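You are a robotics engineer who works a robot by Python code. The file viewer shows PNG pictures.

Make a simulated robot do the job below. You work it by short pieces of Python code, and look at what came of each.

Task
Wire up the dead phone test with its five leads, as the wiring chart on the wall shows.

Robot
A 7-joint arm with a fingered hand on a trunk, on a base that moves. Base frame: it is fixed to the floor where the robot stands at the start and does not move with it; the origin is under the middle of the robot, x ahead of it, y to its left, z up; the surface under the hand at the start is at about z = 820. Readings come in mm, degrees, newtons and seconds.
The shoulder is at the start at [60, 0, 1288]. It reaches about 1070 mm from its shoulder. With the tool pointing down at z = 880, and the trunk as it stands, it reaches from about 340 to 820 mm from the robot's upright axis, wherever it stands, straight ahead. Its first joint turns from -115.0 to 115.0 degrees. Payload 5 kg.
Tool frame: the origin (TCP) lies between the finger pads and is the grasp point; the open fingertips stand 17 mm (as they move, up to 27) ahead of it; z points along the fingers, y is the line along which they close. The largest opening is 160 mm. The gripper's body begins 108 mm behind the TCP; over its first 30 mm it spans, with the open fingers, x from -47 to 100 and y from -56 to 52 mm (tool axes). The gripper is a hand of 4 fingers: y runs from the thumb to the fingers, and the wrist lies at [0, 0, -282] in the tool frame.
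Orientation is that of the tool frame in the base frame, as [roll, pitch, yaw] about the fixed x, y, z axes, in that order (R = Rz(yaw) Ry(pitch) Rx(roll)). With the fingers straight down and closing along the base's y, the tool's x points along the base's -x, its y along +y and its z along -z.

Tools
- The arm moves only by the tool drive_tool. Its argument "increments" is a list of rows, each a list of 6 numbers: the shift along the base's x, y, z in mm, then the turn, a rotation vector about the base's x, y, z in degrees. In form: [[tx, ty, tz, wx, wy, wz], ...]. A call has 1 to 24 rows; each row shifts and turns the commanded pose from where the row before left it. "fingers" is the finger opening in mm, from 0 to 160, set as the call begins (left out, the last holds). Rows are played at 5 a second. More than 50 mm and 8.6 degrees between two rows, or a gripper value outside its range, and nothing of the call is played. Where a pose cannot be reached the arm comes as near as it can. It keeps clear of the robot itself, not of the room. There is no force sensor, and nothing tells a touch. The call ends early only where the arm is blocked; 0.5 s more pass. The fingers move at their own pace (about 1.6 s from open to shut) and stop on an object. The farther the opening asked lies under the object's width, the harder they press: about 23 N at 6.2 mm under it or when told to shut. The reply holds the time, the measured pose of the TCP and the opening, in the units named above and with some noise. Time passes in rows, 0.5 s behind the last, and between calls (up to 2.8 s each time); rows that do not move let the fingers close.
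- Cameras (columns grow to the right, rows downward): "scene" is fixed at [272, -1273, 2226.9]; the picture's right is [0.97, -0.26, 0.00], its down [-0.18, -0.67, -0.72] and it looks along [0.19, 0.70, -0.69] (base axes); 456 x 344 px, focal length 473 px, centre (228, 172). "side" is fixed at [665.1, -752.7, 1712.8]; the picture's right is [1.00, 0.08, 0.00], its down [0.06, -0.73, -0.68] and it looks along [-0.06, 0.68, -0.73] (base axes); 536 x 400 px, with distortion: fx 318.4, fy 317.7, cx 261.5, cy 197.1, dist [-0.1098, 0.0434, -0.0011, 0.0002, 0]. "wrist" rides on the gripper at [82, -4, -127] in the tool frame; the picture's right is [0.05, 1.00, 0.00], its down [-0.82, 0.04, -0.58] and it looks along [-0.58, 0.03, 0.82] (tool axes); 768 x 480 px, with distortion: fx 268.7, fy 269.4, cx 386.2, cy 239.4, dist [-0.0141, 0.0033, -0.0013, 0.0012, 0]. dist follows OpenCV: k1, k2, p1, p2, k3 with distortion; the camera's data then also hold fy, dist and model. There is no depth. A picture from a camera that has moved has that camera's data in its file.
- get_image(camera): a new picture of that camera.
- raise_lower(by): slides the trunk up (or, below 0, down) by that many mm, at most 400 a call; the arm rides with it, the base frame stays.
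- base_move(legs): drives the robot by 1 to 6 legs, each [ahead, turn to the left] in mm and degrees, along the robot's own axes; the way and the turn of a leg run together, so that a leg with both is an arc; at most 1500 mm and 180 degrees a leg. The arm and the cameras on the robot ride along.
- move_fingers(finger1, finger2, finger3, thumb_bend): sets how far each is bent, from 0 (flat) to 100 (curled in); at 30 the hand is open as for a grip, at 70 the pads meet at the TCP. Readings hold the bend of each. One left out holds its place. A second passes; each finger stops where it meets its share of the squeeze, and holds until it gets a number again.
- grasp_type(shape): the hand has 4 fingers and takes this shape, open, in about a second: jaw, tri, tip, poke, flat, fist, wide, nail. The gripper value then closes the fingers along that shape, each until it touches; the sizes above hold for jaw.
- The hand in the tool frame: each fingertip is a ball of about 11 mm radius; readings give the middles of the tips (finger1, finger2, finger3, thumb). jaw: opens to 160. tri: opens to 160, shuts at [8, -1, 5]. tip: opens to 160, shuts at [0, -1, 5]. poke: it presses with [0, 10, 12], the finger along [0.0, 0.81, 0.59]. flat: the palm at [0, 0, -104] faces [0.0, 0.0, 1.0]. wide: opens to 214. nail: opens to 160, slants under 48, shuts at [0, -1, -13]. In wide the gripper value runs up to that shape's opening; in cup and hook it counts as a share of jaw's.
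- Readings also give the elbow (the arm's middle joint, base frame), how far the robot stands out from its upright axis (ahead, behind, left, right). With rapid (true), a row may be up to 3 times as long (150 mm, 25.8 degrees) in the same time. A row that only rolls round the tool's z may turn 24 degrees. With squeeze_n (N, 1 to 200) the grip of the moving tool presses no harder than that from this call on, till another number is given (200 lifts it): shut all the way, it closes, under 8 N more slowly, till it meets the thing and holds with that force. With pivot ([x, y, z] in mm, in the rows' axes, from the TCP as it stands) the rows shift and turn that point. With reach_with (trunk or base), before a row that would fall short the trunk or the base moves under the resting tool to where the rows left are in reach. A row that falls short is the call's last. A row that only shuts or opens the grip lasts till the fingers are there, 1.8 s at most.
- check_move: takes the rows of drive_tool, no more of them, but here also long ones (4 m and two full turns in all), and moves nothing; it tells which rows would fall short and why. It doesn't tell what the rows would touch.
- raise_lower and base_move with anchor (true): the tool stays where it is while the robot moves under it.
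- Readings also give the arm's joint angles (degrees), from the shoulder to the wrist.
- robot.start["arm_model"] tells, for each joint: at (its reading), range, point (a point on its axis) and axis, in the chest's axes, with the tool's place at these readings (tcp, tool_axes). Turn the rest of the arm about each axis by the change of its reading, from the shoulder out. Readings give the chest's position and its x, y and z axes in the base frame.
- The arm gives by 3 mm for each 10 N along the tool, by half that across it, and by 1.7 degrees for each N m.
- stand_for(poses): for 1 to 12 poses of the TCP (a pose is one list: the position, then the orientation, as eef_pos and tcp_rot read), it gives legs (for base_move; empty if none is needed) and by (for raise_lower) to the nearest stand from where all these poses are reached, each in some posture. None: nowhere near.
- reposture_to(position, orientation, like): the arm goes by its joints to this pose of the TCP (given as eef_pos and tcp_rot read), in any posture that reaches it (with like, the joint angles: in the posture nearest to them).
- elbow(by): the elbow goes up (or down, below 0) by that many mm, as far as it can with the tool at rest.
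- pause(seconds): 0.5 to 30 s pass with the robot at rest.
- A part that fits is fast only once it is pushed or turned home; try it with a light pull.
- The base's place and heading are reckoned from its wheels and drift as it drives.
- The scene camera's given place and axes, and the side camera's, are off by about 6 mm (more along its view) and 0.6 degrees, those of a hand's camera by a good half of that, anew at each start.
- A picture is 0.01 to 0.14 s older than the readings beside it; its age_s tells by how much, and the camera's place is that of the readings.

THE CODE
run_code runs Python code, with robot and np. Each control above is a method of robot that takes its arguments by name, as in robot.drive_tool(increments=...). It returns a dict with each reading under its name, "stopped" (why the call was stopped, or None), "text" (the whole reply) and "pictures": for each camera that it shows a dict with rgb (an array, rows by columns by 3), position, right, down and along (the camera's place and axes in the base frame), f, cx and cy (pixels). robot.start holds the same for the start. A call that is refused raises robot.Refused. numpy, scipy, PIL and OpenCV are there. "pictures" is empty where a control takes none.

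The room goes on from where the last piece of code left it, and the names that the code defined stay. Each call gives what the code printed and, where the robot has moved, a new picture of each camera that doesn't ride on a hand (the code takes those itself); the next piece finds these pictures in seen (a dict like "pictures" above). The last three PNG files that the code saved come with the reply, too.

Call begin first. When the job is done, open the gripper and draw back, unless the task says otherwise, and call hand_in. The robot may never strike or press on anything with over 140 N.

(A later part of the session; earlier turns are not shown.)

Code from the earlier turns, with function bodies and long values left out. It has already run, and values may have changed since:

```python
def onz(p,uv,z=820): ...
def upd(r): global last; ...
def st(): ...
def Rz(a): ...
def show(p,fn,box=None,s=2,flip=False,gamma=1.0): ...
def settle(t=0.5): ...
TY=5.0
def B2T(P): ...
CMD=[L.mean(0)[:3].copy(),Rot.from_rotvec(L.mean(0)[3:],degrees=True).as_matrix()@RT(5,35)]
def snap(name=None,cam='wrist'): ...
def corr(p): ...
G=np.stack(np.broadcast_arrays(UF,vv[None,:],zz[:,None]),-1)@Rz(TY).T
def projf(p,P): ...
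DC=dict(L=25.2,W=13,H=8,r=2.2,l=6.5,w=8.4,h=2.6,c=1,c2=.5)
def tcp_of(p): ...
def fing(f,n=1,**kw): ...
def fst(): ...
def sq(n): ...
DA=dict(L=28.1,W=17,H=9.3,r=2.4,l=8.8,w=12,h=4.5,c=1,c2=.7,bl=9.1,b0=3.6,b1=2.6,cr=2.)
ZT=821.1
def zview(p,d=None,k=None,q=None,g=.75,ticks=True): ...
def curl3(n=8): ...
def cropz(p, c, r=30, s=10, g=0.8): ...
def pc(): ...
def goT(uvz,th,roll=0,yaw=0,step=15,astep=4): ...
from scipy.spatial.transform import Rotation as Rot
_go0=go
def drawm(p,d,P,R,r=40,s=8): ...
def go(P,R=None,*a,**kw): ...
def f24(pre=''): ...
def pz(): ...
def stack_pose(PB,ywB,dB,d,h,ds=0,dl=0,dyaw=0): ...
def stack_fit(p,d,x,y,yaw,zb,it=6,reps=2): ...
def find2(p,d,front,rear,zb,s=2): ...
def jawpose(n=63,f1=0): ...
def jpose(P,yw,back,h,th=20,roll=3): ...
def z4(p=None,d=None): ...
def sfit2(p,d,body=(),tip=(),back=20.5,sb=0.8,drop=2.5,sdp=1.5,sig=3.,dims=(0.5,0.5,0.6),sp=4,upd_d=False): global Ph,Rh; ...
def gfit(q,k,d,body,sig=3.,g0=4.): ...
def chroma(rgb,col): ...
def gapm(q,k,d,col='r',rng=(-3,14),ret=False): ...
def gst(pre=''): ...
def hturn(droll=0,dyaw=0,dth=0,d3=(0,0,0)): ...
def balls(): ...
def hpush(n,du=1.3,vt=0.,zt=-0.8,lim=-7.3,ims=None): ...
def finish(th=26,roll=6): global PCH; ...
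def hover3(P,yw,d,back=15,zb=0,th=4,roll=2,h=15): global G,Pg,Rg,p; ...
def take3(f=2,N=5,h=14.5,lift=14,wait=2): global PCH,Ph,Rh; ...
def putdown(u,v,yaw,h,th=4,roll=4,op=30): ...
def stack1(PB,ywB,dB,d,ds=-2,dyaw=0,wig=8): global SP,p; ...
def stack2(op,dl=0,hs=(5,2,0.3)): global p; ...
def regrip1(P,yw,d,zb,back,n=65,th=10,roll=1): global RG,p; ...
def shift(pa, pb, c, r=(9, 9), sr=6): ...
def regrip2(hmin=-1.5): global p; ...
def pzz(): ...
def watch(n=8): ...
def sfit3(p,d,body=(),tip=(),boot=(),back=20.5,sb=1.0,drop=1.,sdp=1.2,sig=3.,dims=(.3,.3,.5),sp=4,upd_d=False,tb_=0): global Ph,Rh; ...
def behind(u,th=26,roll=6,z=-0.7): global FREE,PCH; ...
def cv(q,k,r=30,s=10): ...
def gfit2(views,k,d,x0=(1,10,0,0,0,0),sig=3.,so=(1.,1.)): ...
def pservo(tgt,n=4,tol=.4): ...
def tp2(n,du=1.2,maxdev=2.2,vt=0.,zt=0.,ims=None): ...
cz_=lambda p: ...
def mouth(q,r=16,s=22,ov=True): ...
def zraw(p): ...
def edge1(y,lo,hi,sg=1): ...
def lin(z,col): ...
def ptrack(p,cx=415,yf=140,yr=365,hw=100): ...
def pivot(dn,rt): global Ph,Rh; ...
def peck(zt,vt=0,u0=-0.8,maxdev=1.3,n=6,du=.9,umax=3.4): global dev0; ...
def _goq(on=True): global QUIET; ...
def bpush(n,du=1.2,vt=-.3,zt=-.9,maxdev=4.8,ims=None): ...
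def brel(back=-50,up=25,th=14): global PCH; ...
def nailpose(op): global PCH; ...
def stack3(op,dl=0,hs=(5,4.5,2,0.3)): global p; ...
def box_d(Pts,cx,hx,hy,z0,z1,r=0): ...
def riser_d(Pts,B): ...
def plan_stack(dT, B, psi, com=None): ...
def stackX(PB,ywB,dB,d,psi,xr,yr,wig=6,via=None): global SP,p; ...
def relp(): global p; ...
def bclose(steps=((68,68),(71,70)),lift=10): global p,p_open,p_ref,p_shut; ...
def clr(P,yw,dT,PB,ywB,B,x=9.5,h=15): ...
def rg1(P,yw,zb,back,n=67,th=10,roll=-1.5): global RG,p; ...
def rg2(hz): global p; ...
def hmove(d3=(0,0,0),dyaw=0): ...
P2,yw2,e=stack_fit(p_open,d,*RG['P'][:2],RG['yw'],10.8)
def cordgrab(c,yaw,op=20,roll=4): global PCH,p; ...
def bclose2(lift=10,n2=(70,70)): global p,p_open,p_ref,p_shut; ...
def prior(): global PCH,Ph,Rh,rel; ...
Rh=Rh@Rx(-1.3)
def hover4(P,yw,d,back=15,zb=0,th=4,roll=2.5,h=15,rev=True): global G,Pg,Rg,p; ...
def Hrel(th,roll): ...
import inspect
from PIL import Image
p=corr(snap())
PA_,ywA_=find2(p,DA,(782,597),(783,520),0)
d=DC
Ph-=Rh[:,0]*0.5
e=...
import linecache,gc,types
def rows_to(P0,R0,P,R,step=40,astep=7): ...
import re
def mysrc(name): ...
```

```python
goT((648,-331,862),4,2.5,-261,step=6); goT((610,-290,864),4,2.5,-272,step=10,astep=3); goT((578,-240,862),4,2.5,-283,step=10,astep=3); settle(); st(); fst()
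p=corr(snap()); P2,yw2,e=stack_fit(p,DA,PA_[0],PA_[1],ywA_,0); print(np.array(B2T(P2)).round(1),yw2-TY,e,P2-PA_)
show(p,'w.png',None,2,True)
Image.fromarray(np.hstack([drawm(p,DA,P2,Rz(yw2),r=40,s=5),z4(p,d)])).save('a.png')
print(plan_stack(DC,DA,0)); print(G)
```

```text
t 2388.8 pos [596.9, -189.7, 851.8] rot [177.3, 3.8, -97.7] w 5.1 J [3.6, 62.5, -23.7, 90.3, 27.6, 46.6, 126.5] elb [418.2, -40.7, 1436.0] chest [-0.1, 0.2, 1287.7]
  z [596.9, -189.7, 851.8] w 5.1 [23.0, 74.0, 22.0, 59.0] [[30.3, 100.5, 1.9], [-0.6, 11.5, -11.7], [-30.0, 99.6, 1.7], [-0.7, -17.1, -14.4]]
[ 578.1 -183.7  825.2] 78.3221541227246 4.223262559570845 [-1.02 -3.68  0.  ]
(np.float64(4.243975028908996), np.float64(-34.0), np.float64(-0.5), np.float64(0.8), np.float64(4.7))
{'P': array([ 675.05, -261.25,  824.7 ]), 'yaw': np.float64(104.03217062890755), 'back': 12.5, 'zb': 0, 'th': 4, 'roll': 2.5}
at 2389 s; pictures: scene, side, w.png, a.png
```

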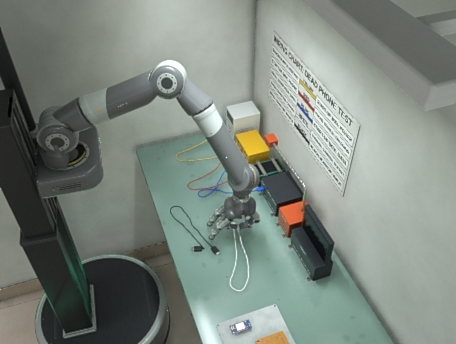

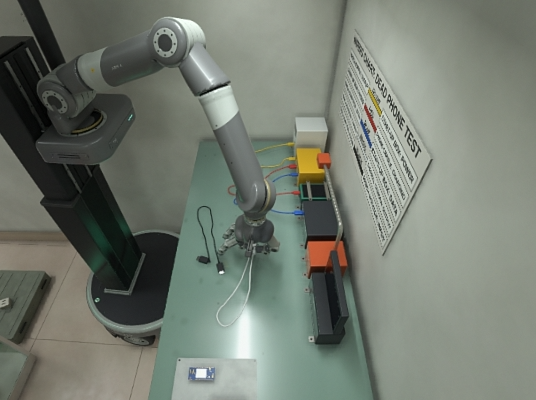

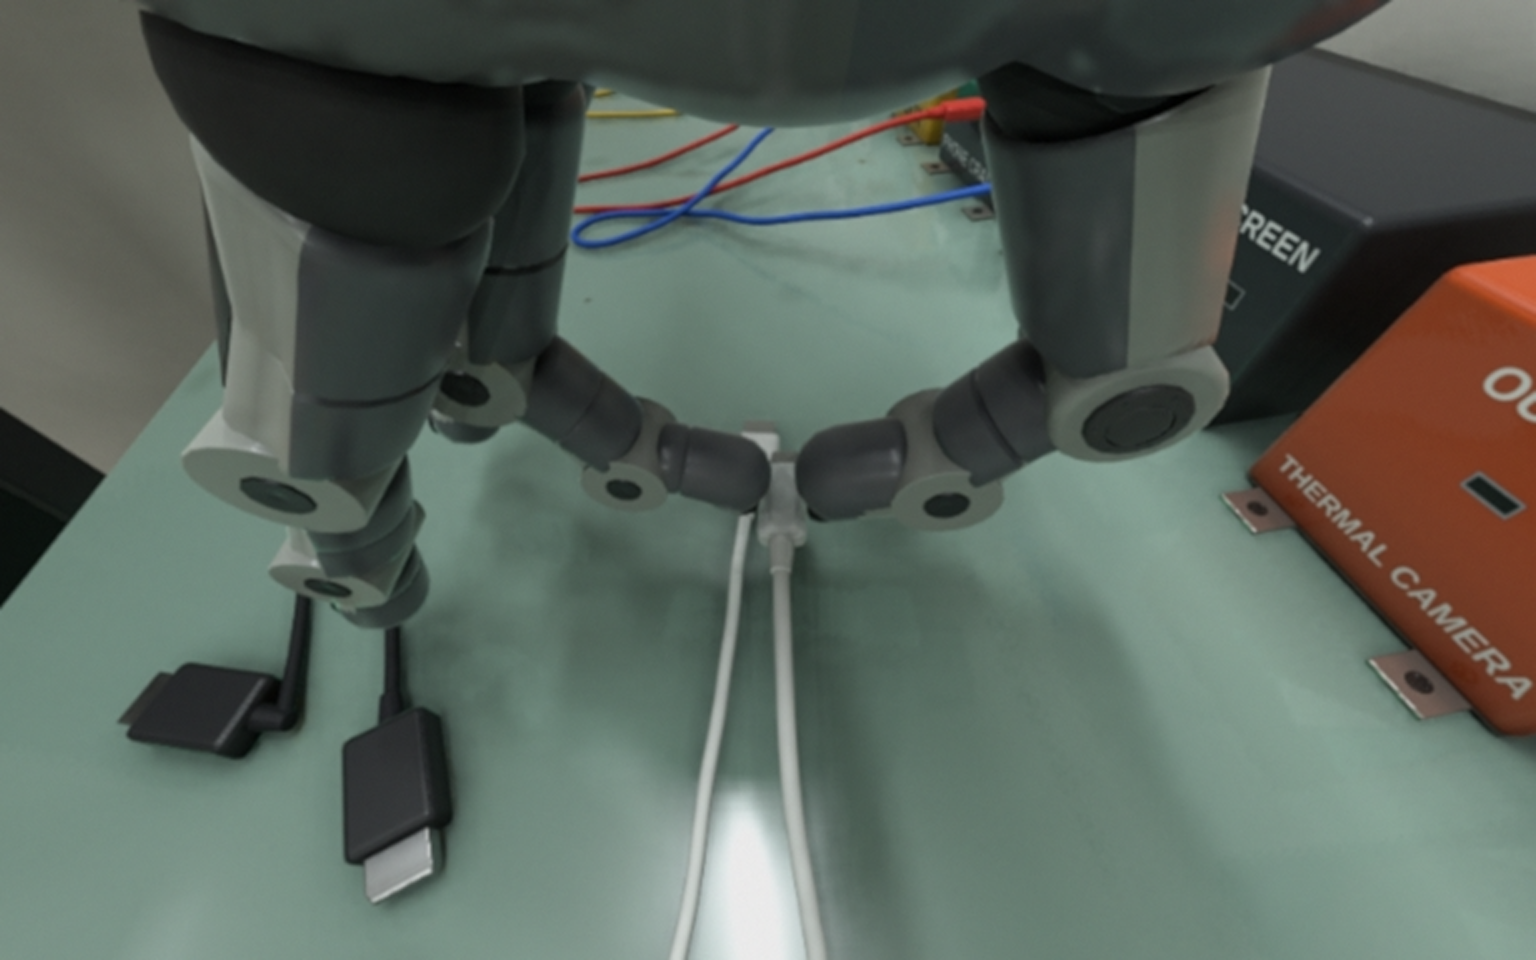

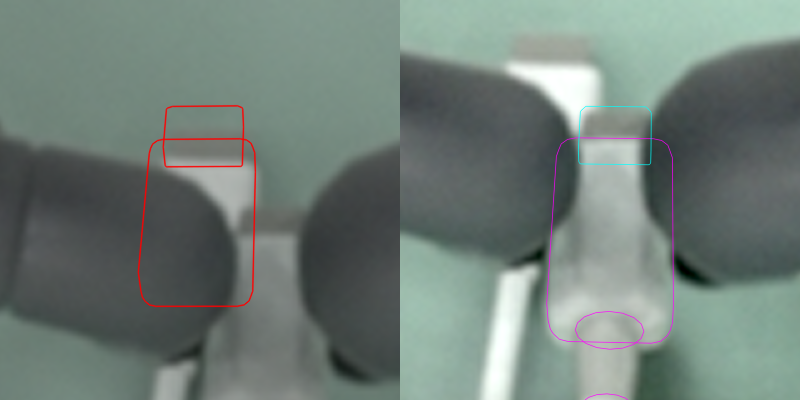

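```python
goT((566,-268,862),4,2.5,-283,step=8); settle()
p=corr(snap()); P3,yw3,e=stack_fit(p,DA,P2[0]-.5,P2[1]-3,yw2-1,0,reps=3); print(np.array(B2T(P3)).round(1),yw3-TY,e,P3-PA_)
Image.fromarray(np.hstack([drawm(p,DA,P3,Rz(yw3),r=30,s=8),cropz(p,projf(p,(P3-Rz(yw3)[:,0]*10)[None])[0],30,8)[0]])).save('a.png')
```

```text
[ 577.8 -191.5  825.2] 72.91648346016949 3.0105602448419893 [ -0.57 -11.45   0.  ]
at 2390 s; pictures: scene, side, a.png
```

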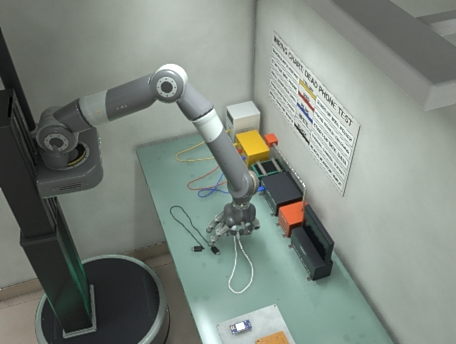

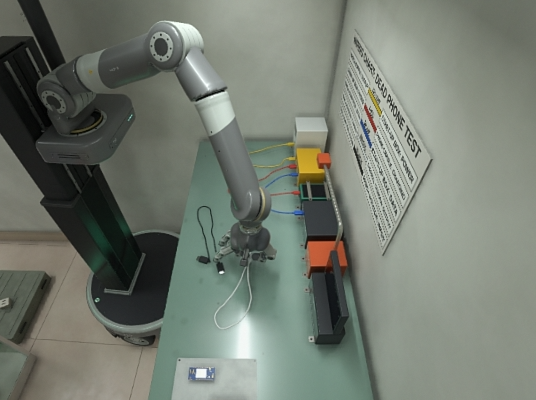

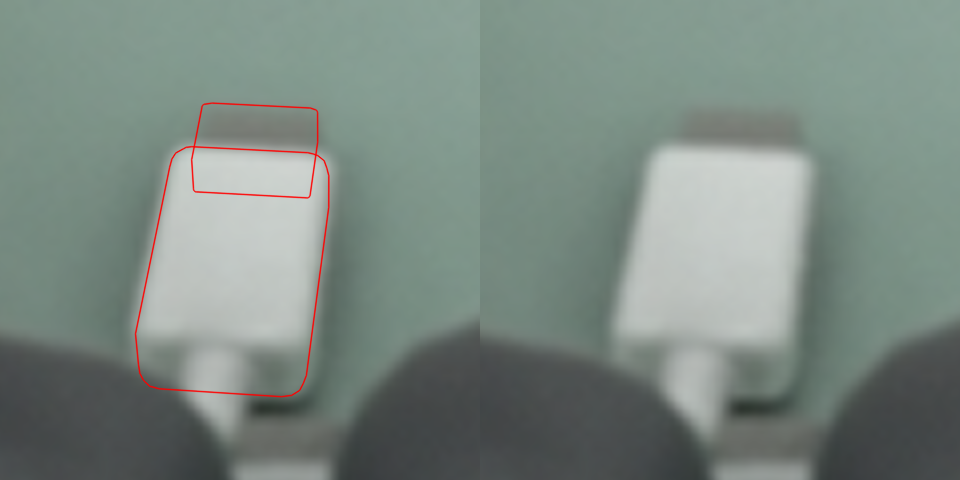

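```python
stackX(P3,yw3,DA,DC,0,-32.5,0,wig=10); st()
```

```text
rel [-0.3  0.8 13.5]
 2393.3 [23.0, 74.0, 22.0, 59.0] [ -0.6  11.5 -11.7] [ -0.7 -17.1 -14.4] gap 4.7
t 2393.3 pos [586.8, -158.8, 844.0] rot [177.2, 3.9, -101.7] w 5.1 J [0.5, 61.8, -23.8, 94.3, 31.9, 43.4, 130.2] elb [421.9, -21.0, 1438.2] chest [-0.1, 0.2, 1287.7]
at 2393 s; pictures: scene, side, b.png
```

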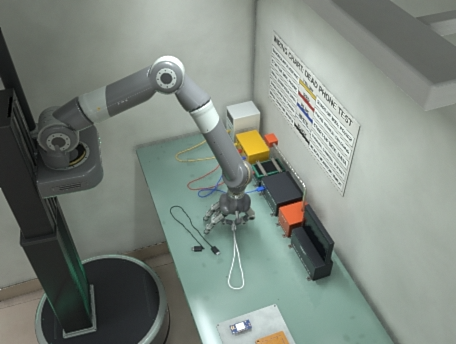

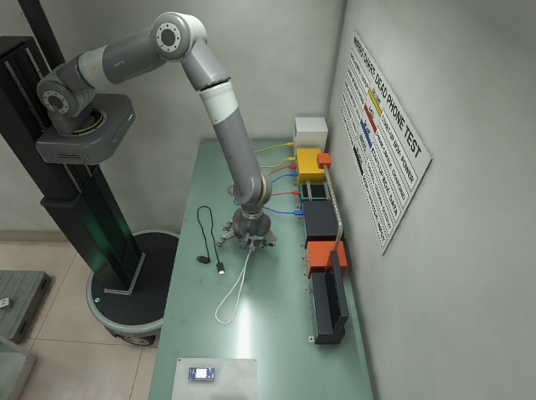

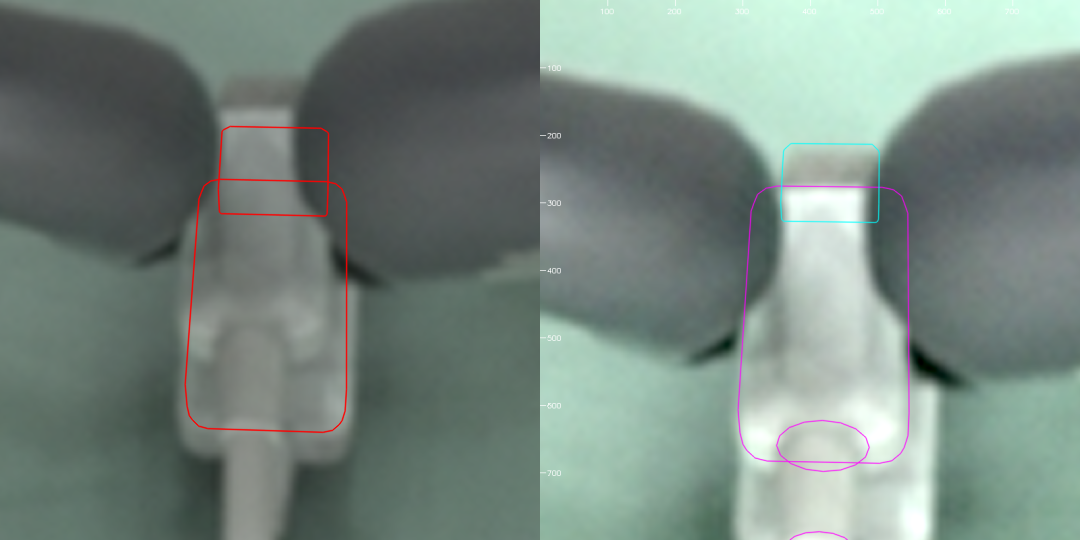

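```python
c0=projf(p,(P3-Rz(yw3)[:,0]*10)[None])[0]
o,f_=cropz(p,c0,45,6)
# invert crop mapping
e0_=f_(np.array([[0.,0.],[1.,0.],[0.,1.]])); Aff=np.c_[e0_[1]-e0_[0],e0_[2]-e0_[0]]
def inv(xy): return np.linalg.solve(Aff,np.array(xy,float)-e0_[0])
for xy,z in (((268,458),ZT+0.5),((183,420),ZT+6),((352,425),ZT+6)):
    W=onz(p,inv(xy),z); print(xy,(Rz(yw3).T@(W-P3)).round(1))
Image.fromarray(cropz(p,c0+[0,-12],30,14,0.8)[0]).save('a.png')
```

```text
(268, 458) [-30.5  -0.4  -3.6]
(183, 420) [-29.6   8.    1.9]
(352, 425) [-29.6  -8.6   1.9]
at 2393 s; pictures: a.png
```

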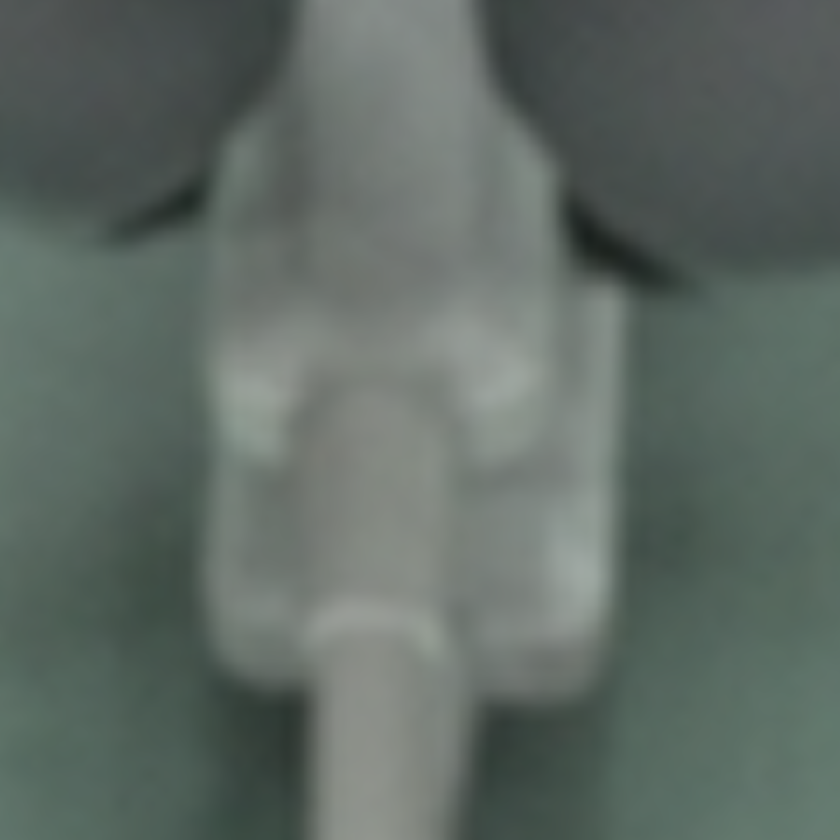

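```python
sh=Rz(yw3)@np.array([-2.3,-.3,0]); SP['Pw']=SP['Pw']+sh; P3=P3+sh
stack3(22,hs=(6,2,0.5))
```

```text
6 [-0.7 -1.2  5.3] 5.1
2 [0.  0.2 0.7] 5.1
0.5 [-0.6  0.2  1.9] 5.8
at 2400 s; pictures: scene, side, a.png, w.png
```

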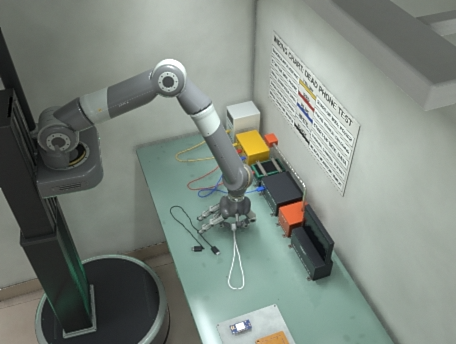

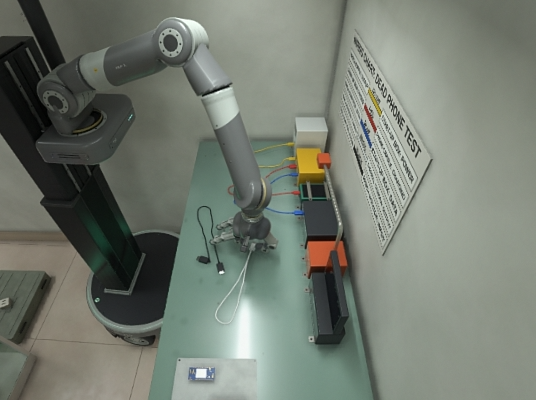

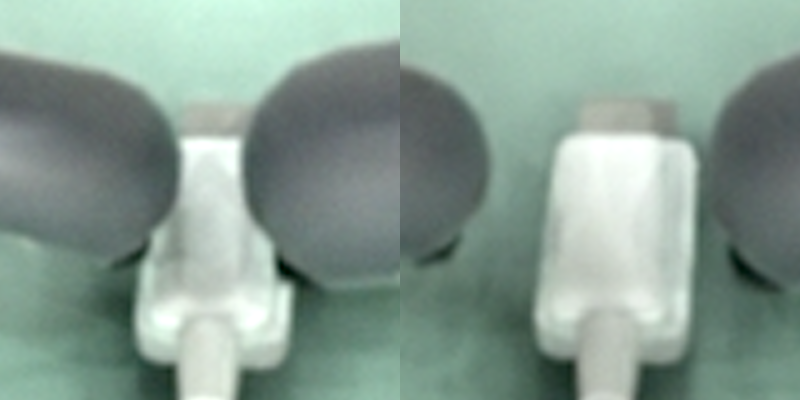

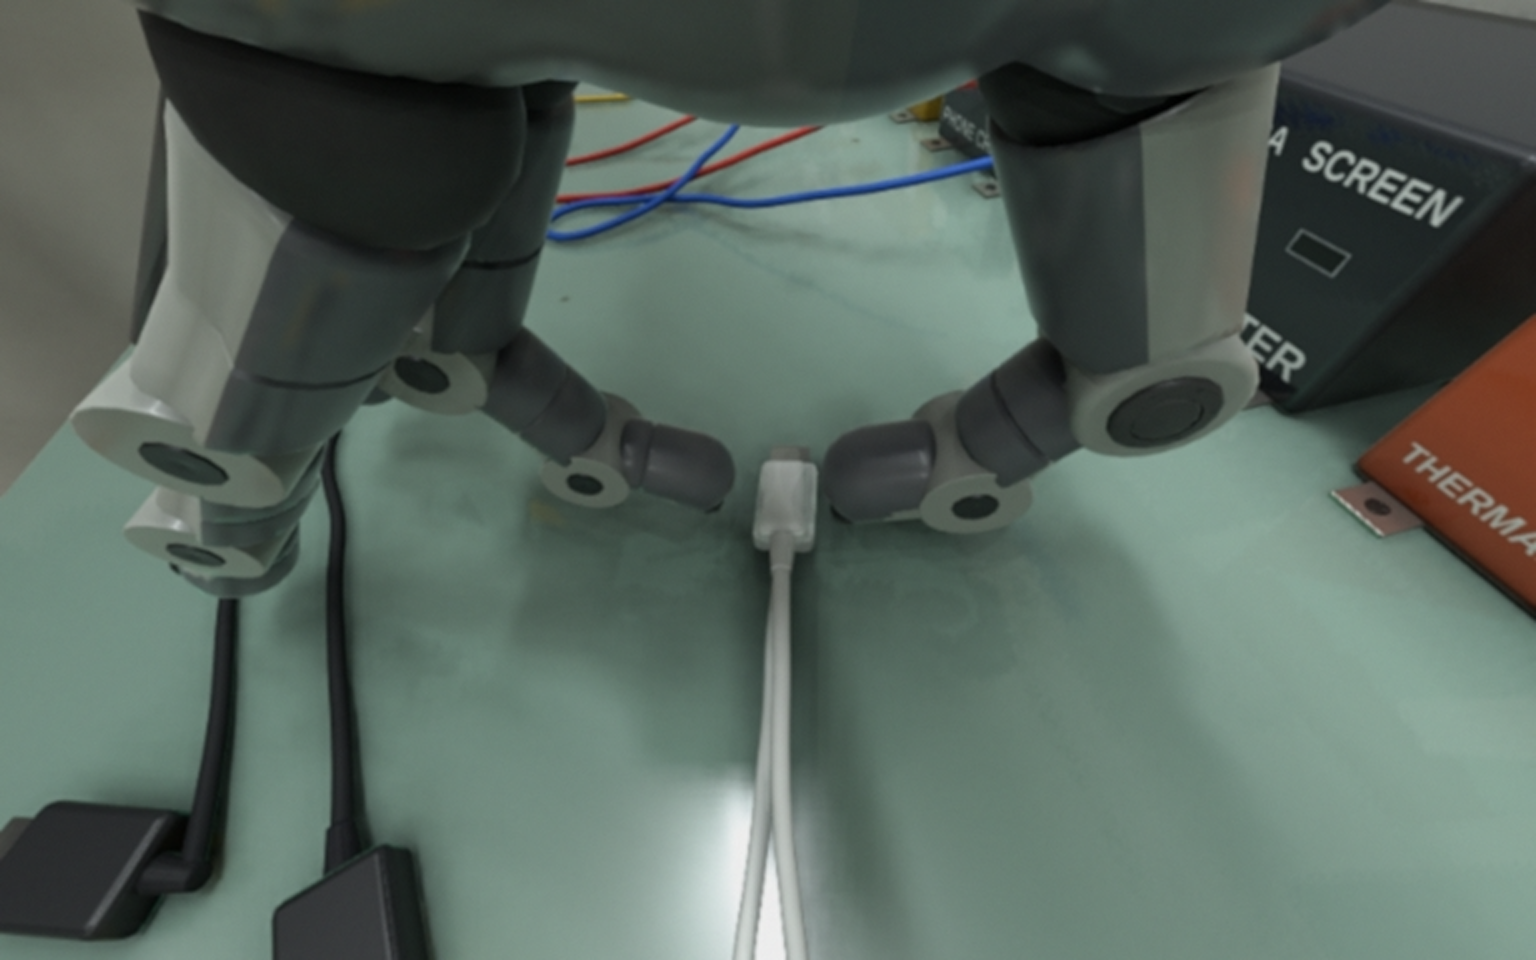

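```python
PS=SP['Pw'].copy(); ywS=yw3; p_stack=p
Image.fromarray(np.hstack([drawm(p,DC,PS,Rz(ywS),r=30,s=8),drawm(p,DA,P3,Rz(yw3),r=30,s=8)])).save('a.png')
go(CMD[0]+[0,0,45],CMD[1],step=8); sq(200); fing(22,n=1); settle()
p=corr(snap()); Image.fromarray(np.hstack([drawm(p,DC,PS,Rz(ywS),r=30,s=8),drawm(p,DA,P3,Rz(yw3),r=30,s=8)])).save('b.png')
for fn in ['jawpose','jpose','relp','f24','watch','pzz','zview','zraw','lin','chroma','edge1','zpx','locate']:
    o=mysrc(fn); print(o[-1][1] if o else 'NO '+fn)
```

```text
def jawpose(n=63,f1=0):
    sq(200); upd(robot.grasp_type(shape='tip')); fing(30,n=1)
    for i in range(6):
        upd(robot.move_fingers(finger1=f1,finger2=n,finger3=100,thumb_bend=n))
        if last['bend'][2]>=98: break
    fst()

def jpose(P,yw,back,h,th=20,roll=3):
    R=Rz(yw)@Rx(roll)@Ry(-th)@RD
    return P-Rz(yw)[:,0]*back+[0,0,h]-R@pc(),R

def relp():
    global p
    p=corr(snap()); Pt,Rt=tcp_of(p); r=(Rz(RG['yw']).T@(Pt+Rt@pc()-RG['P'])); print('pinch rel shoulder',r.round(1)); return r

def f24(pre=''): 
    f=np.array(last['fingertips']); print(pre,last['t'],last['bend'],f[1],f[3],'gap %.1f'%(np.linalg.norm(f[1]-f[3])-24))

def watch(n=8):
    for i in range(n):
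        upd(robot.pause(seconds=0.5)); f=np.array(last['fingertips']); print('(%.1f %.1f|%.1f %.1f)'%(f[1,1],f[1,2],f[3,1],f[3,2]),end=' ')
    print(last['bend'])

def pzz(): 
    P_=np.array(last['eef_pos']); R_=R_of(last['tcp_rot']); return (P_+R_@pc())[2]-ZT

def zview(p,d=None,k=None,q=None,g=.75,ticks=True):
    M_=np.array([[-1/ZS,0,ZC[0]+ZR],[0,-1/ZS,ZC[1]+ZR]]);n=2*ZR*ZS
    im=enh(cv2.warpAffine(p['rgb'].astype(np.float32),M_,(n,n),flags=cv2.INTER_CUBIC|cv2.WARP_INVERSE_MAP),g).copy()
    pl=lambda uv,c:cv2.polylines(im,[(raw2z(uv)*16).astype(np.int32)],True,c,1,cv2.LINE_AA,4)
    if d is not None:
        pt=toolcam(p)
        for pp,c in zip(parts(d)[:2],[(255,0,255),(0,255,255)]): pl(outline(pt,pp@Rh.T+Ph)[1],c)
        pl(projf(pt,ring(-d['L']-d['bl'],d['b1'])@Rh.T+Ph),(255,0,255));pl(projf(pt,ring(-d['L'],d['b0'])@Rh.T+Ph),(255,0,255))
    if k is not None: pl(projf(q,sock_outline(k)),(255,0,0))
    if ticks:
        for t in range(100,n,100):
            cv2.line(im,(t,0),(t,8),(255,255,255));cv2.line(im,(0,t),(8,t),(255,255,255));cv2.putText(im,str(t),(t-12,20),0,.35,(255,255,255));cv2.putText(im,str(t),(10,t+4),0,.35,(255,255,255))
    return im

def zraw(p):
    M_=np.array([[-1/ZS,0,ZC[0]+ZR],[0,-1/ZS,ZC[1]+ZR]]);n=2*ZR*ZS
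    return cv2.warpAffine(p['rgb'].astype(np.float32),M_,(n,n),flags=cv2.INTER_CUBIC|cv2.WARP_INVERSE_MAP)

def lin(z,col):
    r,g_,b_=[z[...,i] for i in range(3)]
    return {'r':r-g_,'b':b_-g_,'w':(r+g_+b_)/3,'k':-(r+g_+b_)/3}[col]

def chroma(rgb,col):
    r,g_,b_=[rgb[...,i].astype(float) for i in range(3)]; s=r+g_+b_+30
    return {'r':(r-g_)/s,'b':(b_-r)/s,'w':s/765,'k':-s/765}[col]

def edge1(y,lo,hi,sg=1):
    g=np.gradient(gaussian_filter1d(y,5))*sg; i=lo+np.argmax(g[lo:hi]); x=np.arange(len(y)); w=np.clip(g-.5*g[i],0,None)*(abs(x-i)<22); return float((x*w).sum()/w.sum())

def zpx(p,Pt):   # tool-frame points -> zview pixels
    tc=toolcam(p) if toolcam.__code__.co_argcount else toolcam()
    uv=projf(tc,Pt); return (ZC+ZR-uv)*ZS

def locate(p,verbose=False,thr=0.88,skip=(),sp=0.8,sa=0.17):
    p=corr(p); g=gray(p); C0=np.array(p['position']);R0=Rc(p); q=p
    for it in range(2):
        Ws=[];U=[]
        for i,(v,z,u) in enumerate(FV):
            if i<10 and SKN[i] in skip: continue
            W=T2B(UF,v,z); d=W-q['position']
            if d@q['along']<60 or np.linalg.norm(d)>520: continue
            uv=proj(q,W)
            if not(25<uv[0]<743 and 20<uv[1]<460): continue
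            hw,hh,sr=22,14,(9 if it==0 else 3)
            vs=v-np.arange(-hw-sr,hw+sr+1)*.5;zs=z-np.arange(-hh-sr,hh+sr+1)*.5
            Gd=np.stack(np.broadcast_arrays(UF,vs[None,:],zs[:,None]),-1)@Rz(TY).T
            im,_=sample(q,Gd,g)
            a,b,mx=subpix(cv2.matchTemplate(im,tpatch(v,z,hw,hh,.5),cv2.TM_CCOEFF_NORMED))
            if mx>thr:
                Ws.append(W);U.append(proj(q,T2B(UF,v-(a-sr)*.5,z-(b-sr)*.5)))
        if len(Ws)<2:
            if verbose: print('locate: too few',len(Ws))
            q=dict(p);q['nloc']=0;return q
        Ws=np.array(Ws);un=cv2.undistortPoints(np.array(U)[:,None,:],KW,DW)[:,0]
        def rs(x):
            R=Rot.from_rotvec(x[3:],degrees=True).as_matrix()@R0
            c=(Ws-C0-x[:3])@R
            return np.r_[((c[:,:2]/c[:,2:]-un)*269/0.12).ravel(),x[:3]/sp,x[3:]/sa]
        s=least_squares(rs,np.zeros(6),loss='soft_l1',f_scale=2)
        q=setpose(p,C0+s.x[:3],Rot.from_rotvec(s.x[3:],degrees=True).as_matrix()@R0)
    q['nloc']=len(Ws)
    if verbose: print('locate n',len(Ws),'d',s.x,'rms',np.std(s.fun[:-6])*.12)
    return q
at 2402 s; pictures: scene, side, a.png, b.png
```

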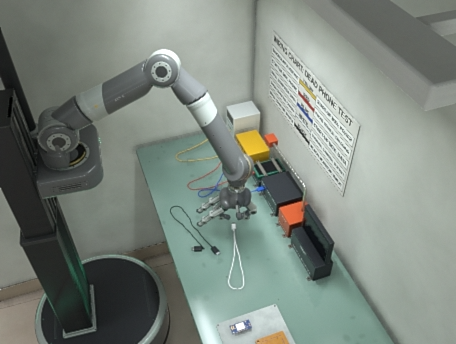

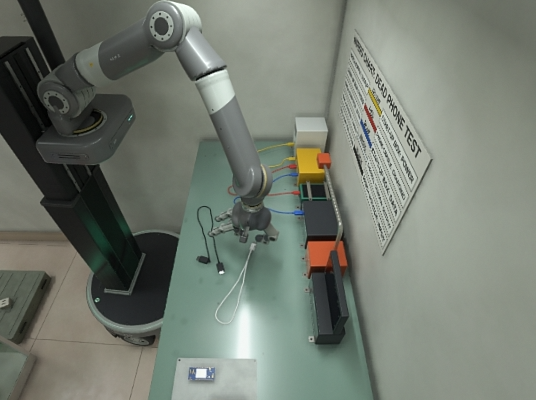

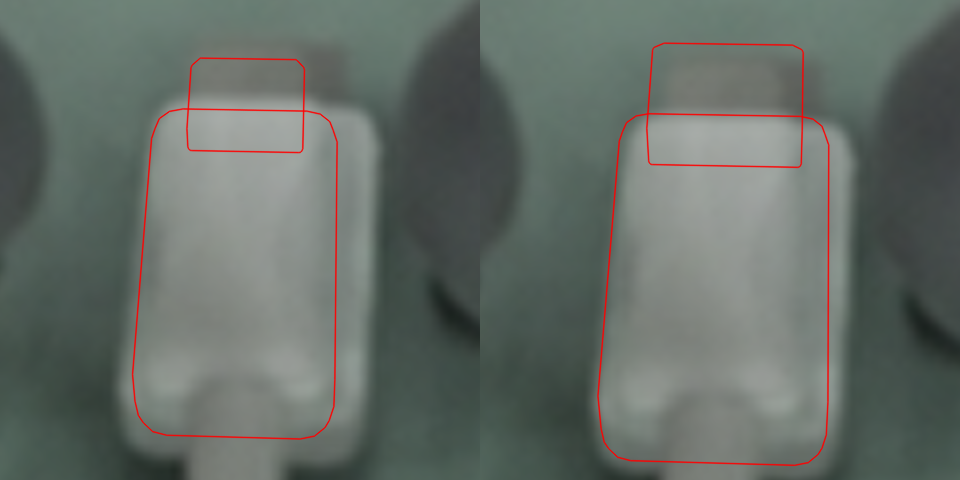

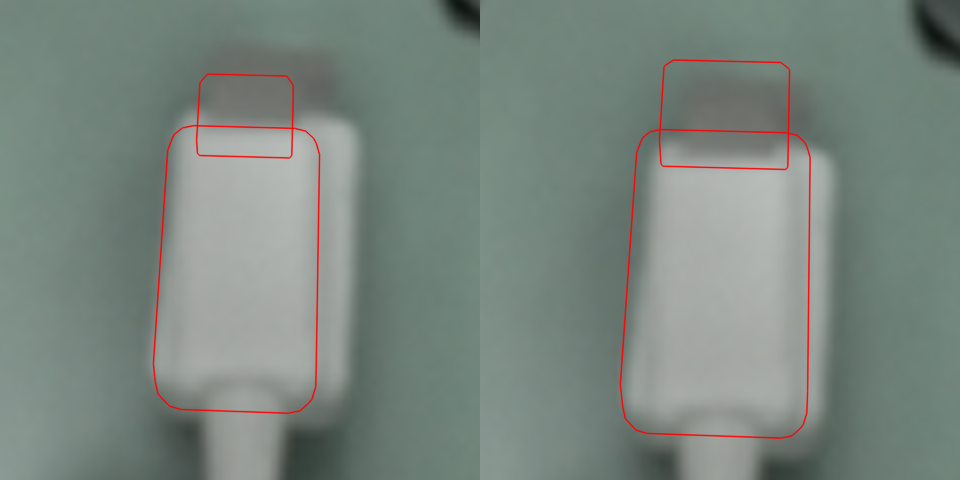

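```python
PAn,ywAn,e=stack_fit(p,DA,P3[0],P3[1],yw3,0); print(PAn-P3,ywAn-yw3,e)
relCA=Rz(ywAn).T@(PS+Rz(ywS)@np.array([-0.3,0,0])-PAn); dyCA=ywS-ywAn; print(relCA,dyCA)
Pv,Rv=CMD[0].copy(),CMD[1].copy(); p_v=p
go(CMD[0]+[0,0,40],CMD[1],step=10); jawpose(66)
PCH=pc(); u0_,v0_=570,-215
for yaw in (-230,-170,-110,-50,10,72.9): goT((u0_,v0_,925),4,2.5,yaw,astep=8); 
st(); go(Pv,Rv,step=8); settle(); st()
p=corr(snap()); PAm,ywAm,e=stack_fit(p,DA,PAn[0],PAn[1],ywAn,0); print(PAm-PAn,ywAm-ywAn,e)
PS2=PAm+Rz(ywAm)@relCA; ywS2=ywAm+dyCA
Image.fromarray(np.hstack([drawm(p,DC,PS2,Rz(ywS2),r=30,s=8),drawm(p,DA,PAm,Rz(ywAm),r=30,s=8)])).save('b.png')
```

```text
[ 1.59 -1.54  0.  ] -1.7867894098225179 4.520801306381329
[-6.98  1.66  8.3 ] 1.7867894098225179
  z [587.7, -161.6, 915.6] w 136.8 [0.0, 66.0, 100.0, 66.0] [[29.7, 125.7, -16.6], [-0.6, 17.4, 5.9], [-30.1, -24.7, -52.4], [0.9, -21.0, 3.9]]
t 2427.1 pos [588.2, -164.0, 931.6] rot [177.2, 3.9, -101.6] w 136.8 J [52.1, 60.0, 45.5, 97.5, -64.9, 56.8, -168.2] elb [297.1, -261.1, 1457.5] chest [0.5, -0.1, 1288.5]
t 2429.3 pos [587.3, -159.7, 874.8] rot [177.3, 3.9, -101.8] w 136.8 J [49.9, 65.6, 42.5, 95.7, -67.9, 52.5, -164.3] elb [315.3, -261.6, 1421.5] chest [0.4, -0.1, 1288.3]
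[-0.1  -0.95  0.  ] -0.055848975067746665 4.8679264534127835
at 2429 s; pictures: scene, side, b.png
```

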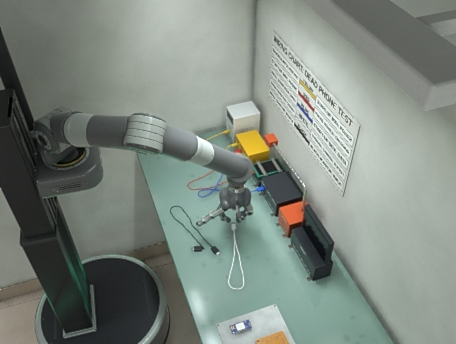

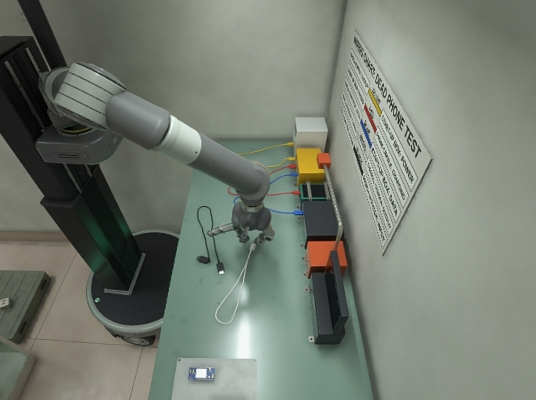

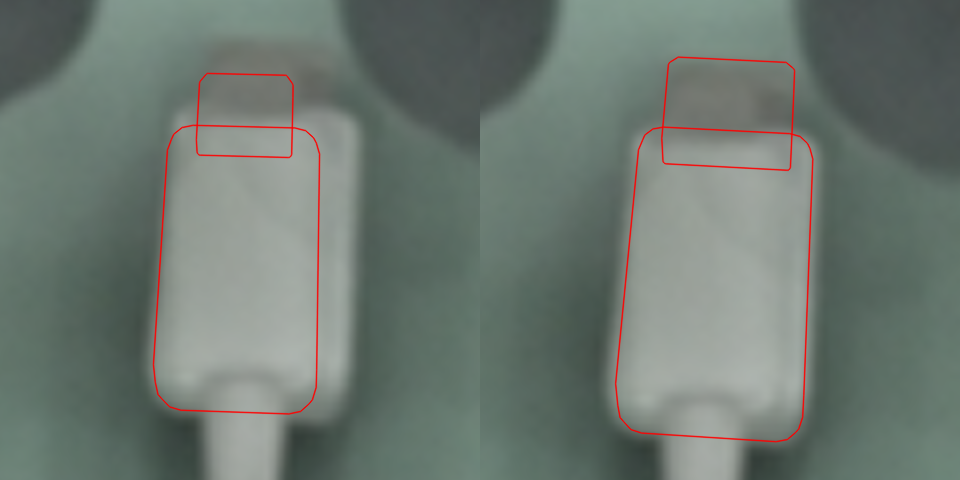

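```python
d=DC; k='thm'; COL='w'; ZC=np.array([378,248])
PS2=PS2+Rz(ywS2)[:,0]*.6
off=tcp_of(p)[0]-CMD[0]
Pg,Rg=jpose(PS2,ywS2,32.5,16,10,-1.5); go(Pg-off+[0,0,12],Rg,step=8); go(Pg-off,Rg,step=4); settle(); p=corr(snap()); st()
PAk,ywAk,e=stack_fit(p,DA,PAm[0],PAm[1],ywAm,0); print(Rz(ywAm).T@(PAk-PAm),ywAk-ywAm,e)
off=tcp_of(p)[0]-CMD[0]; print('off',off)
Image.fromarray(np.hstack([drawm(p,DC,PS2,Rz(ywS2),r=45,s=6),drawm(p,DA,PAm,Rz(ywAm),r=45,s=6)])).save('b.png'); show(p,'w.png',None,2,True)
```

```text
t 2431.5 pos [583.6, -180.9, 855.3] rot [-178.5, 9.8, -101.3] w 136.8 J [57.1, 69.0, 44.0, 96.7, -66.8, 45.3, -168.3] elb [283.5, -297.1, 1398.0] chest [0.4, -0.1, 1288.3]
[-1.39  2.29  0.  ] 1.889443614027158 6.397500402245793
off [0.6  0.38 1.4 ]
at 2432 s; pictures: scene, side, b.png, w.png
```

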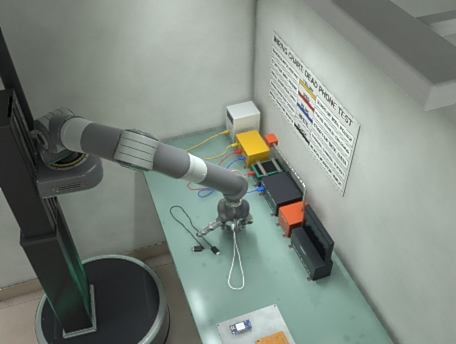

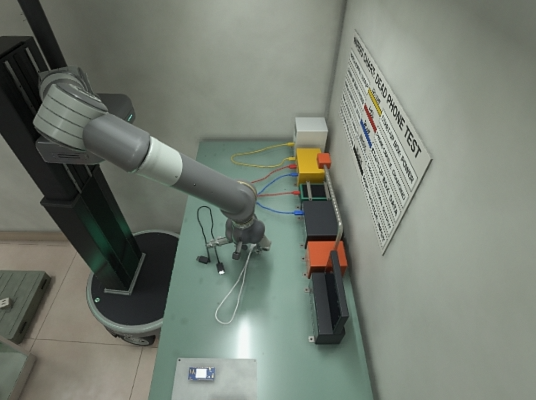

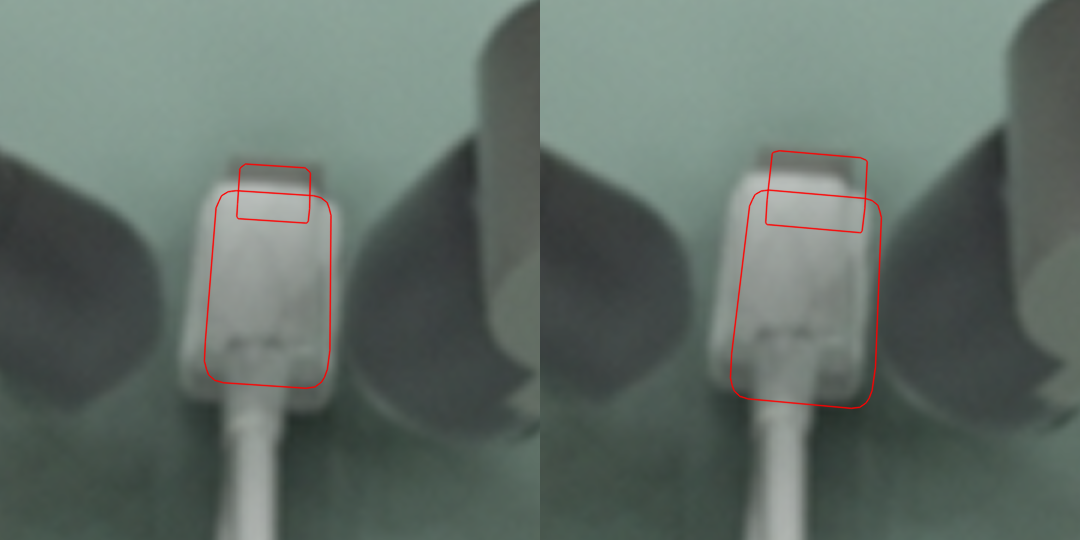

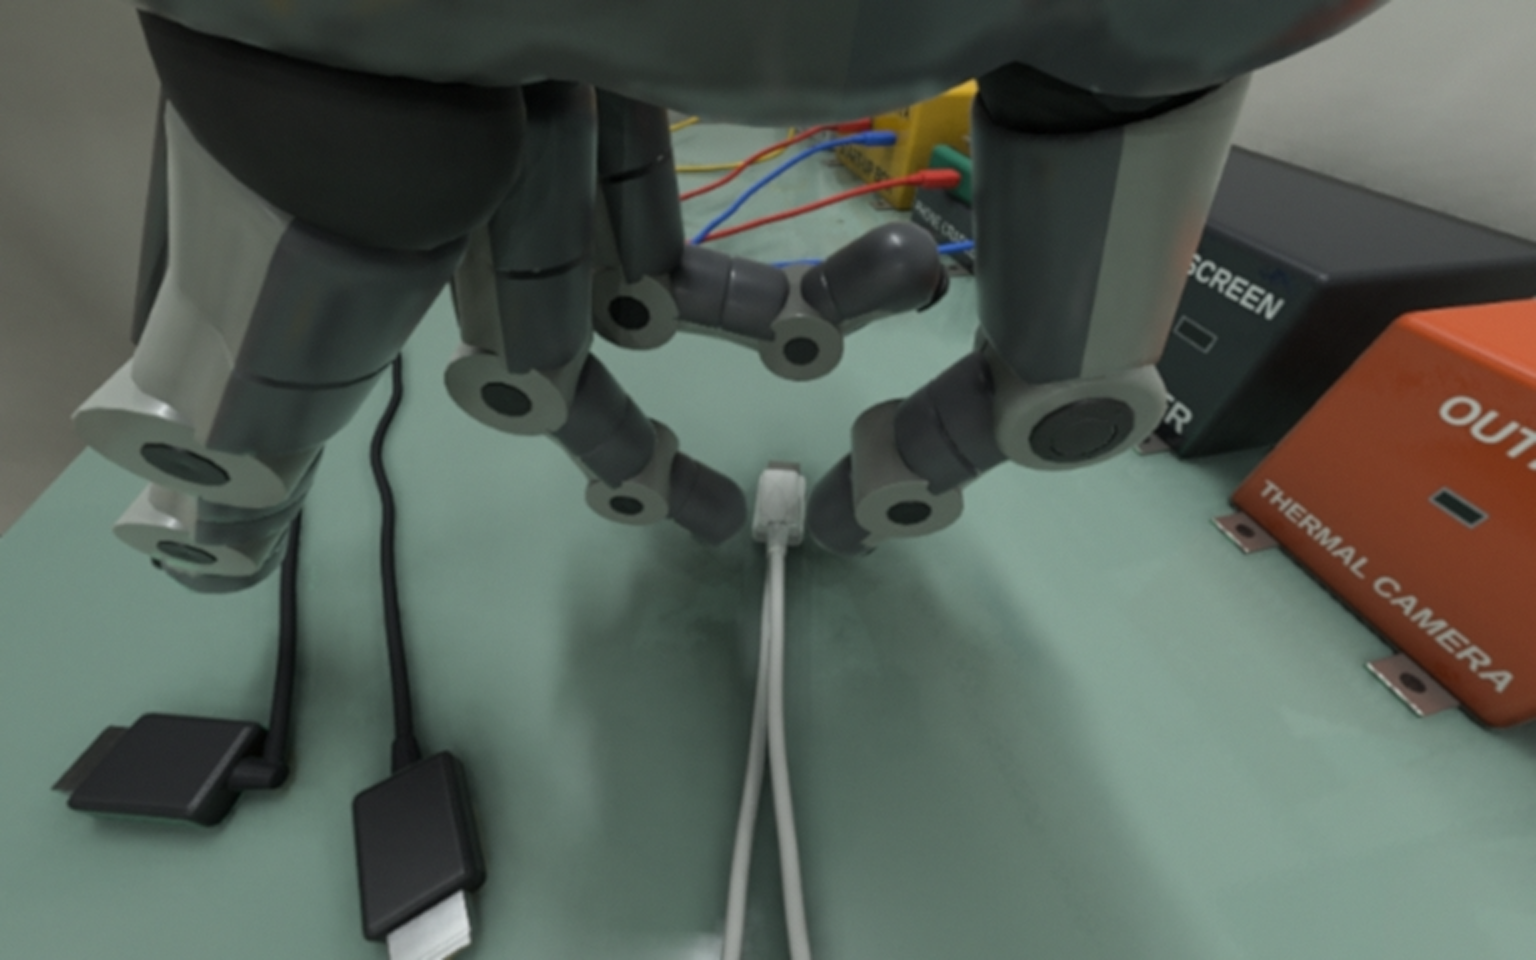

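```python
PS3=PS2+Rz(ywS2)@np.array([0.4,1.1,0]); ywS3=ywS2+.5
RG=dict(P=PS3,yw=ywS3,back=32.5,th=10,roll=-1.5,off=off,zb=8.6)
curl3(4); upd(robot.move_fingers(finger2=67,thumb_bend=67)); f24()
rg2(14.2)
Pt,Rt=tcp_of(p); Rh=Rt.T@Rz(ywS3); Ph=Rt.T@(PS3-Pt)
Image.fromarray(np.hstack([zview(p),zview(p,d)])).save('a.png'); st()
```

```text
curl3 1  z [583.7, -180.9, 855.3] w 136.8 [0.0, 66.0, 100.0, 66.0] [[29.7, 125.7, -16.6], [-0.6, 17.4, 5.9], [-30.1, -25.2, -53.0], [0.9, -21.0, 3.9]]
 2433.3 [0.0, 67.0, 100.0, 67.0] [ 0.3 17.2  6.3] [ -0.3 -19.    4.4] gap 12.3
pinch rel shoulder [-32.3  -1.1   8.7]
z 13.3
pinch rel shoulder [-33.6  -1.3   1.2]
 2446.7 [0.0, 67.0, 100.0, 67.0] [ 0.3 17.2  6.3] [ -0.3 -19.    4.4] gap 12.3
t 2446.7 pos [585.2, -182.4, 839.7] rot [-178.5, 9.8, -100.8] w 135.0 J [56.4, 70.7, 43.1, 95.4, -67.1, 44.6, -168.7] elb [290.4, -297.8, 1389.4] chest [0.4, -0.1, 1288.3]
at 2447 s; pictures: scene, side, a.png
```

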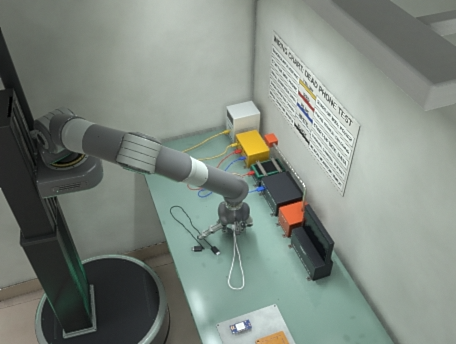

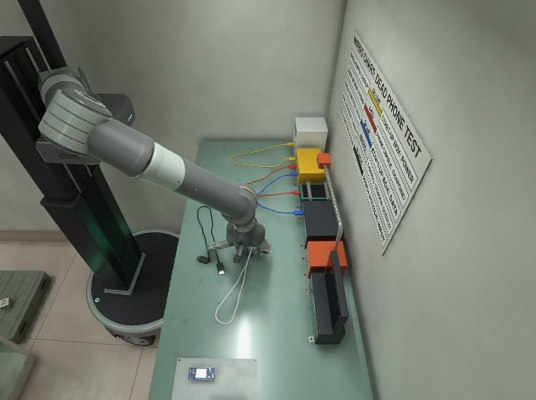

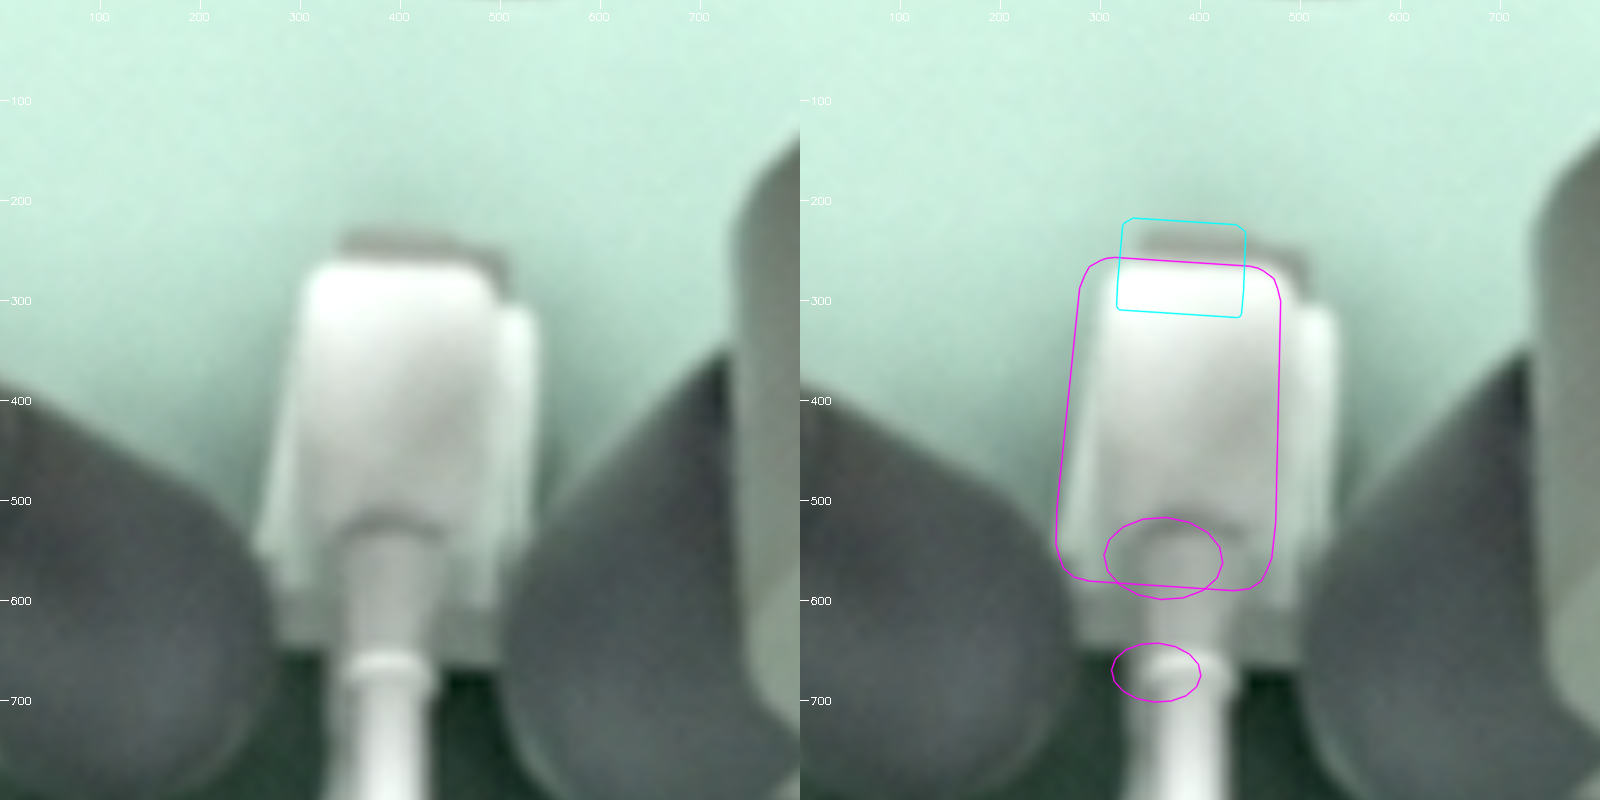

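```python
RG['P']=PS3+Rz(ywS3)@np.array([-0.4,-1.4,0])
hmove((0.5,0,0.5)); relp(); print(pzz())
bclose2()
```

```text
pinch rel shoulder [-32.9   0.9   2.5]
15.027294805466227
 2448.6 [0.0, 69.0, 100.0, 69.0] [-0.5 12.8  5.9] [ -0.3 -14.8   4.1] gap 3.7
(12.8 5.9|-14.8 4.1) (12.8 5.9|-14.8 4.1) [0.0, 69.0, 100.0, 69.0]
 2450.9 [0.0, 69.0, 100.0, 70.0] [ 0.2 10.7  7.2] [  0.  -11.3   4.6] gap -1.8
(10.5 5.9|-13.2 3.7) (10.5 5.9|-13.2 3.7) (10.5 5.9|-13.2 3.7) (10.5 5.9|-13.2 3.7) (10.5 5.9|-13.2 3.7) (10.5 5.9|-13.2 3.7) (10.5 5.9|-13.2 3.7) [0.0, 70.0, 100.0, 70.0]
 2460.0 [0.0, 70.0, 100.0, 70.0] [ 0.1 10.5  5.9] [ -0.4 -13.2   3.7] gap -0.2
at 2460 s; pictures: scene, side, b.png, a.png
```

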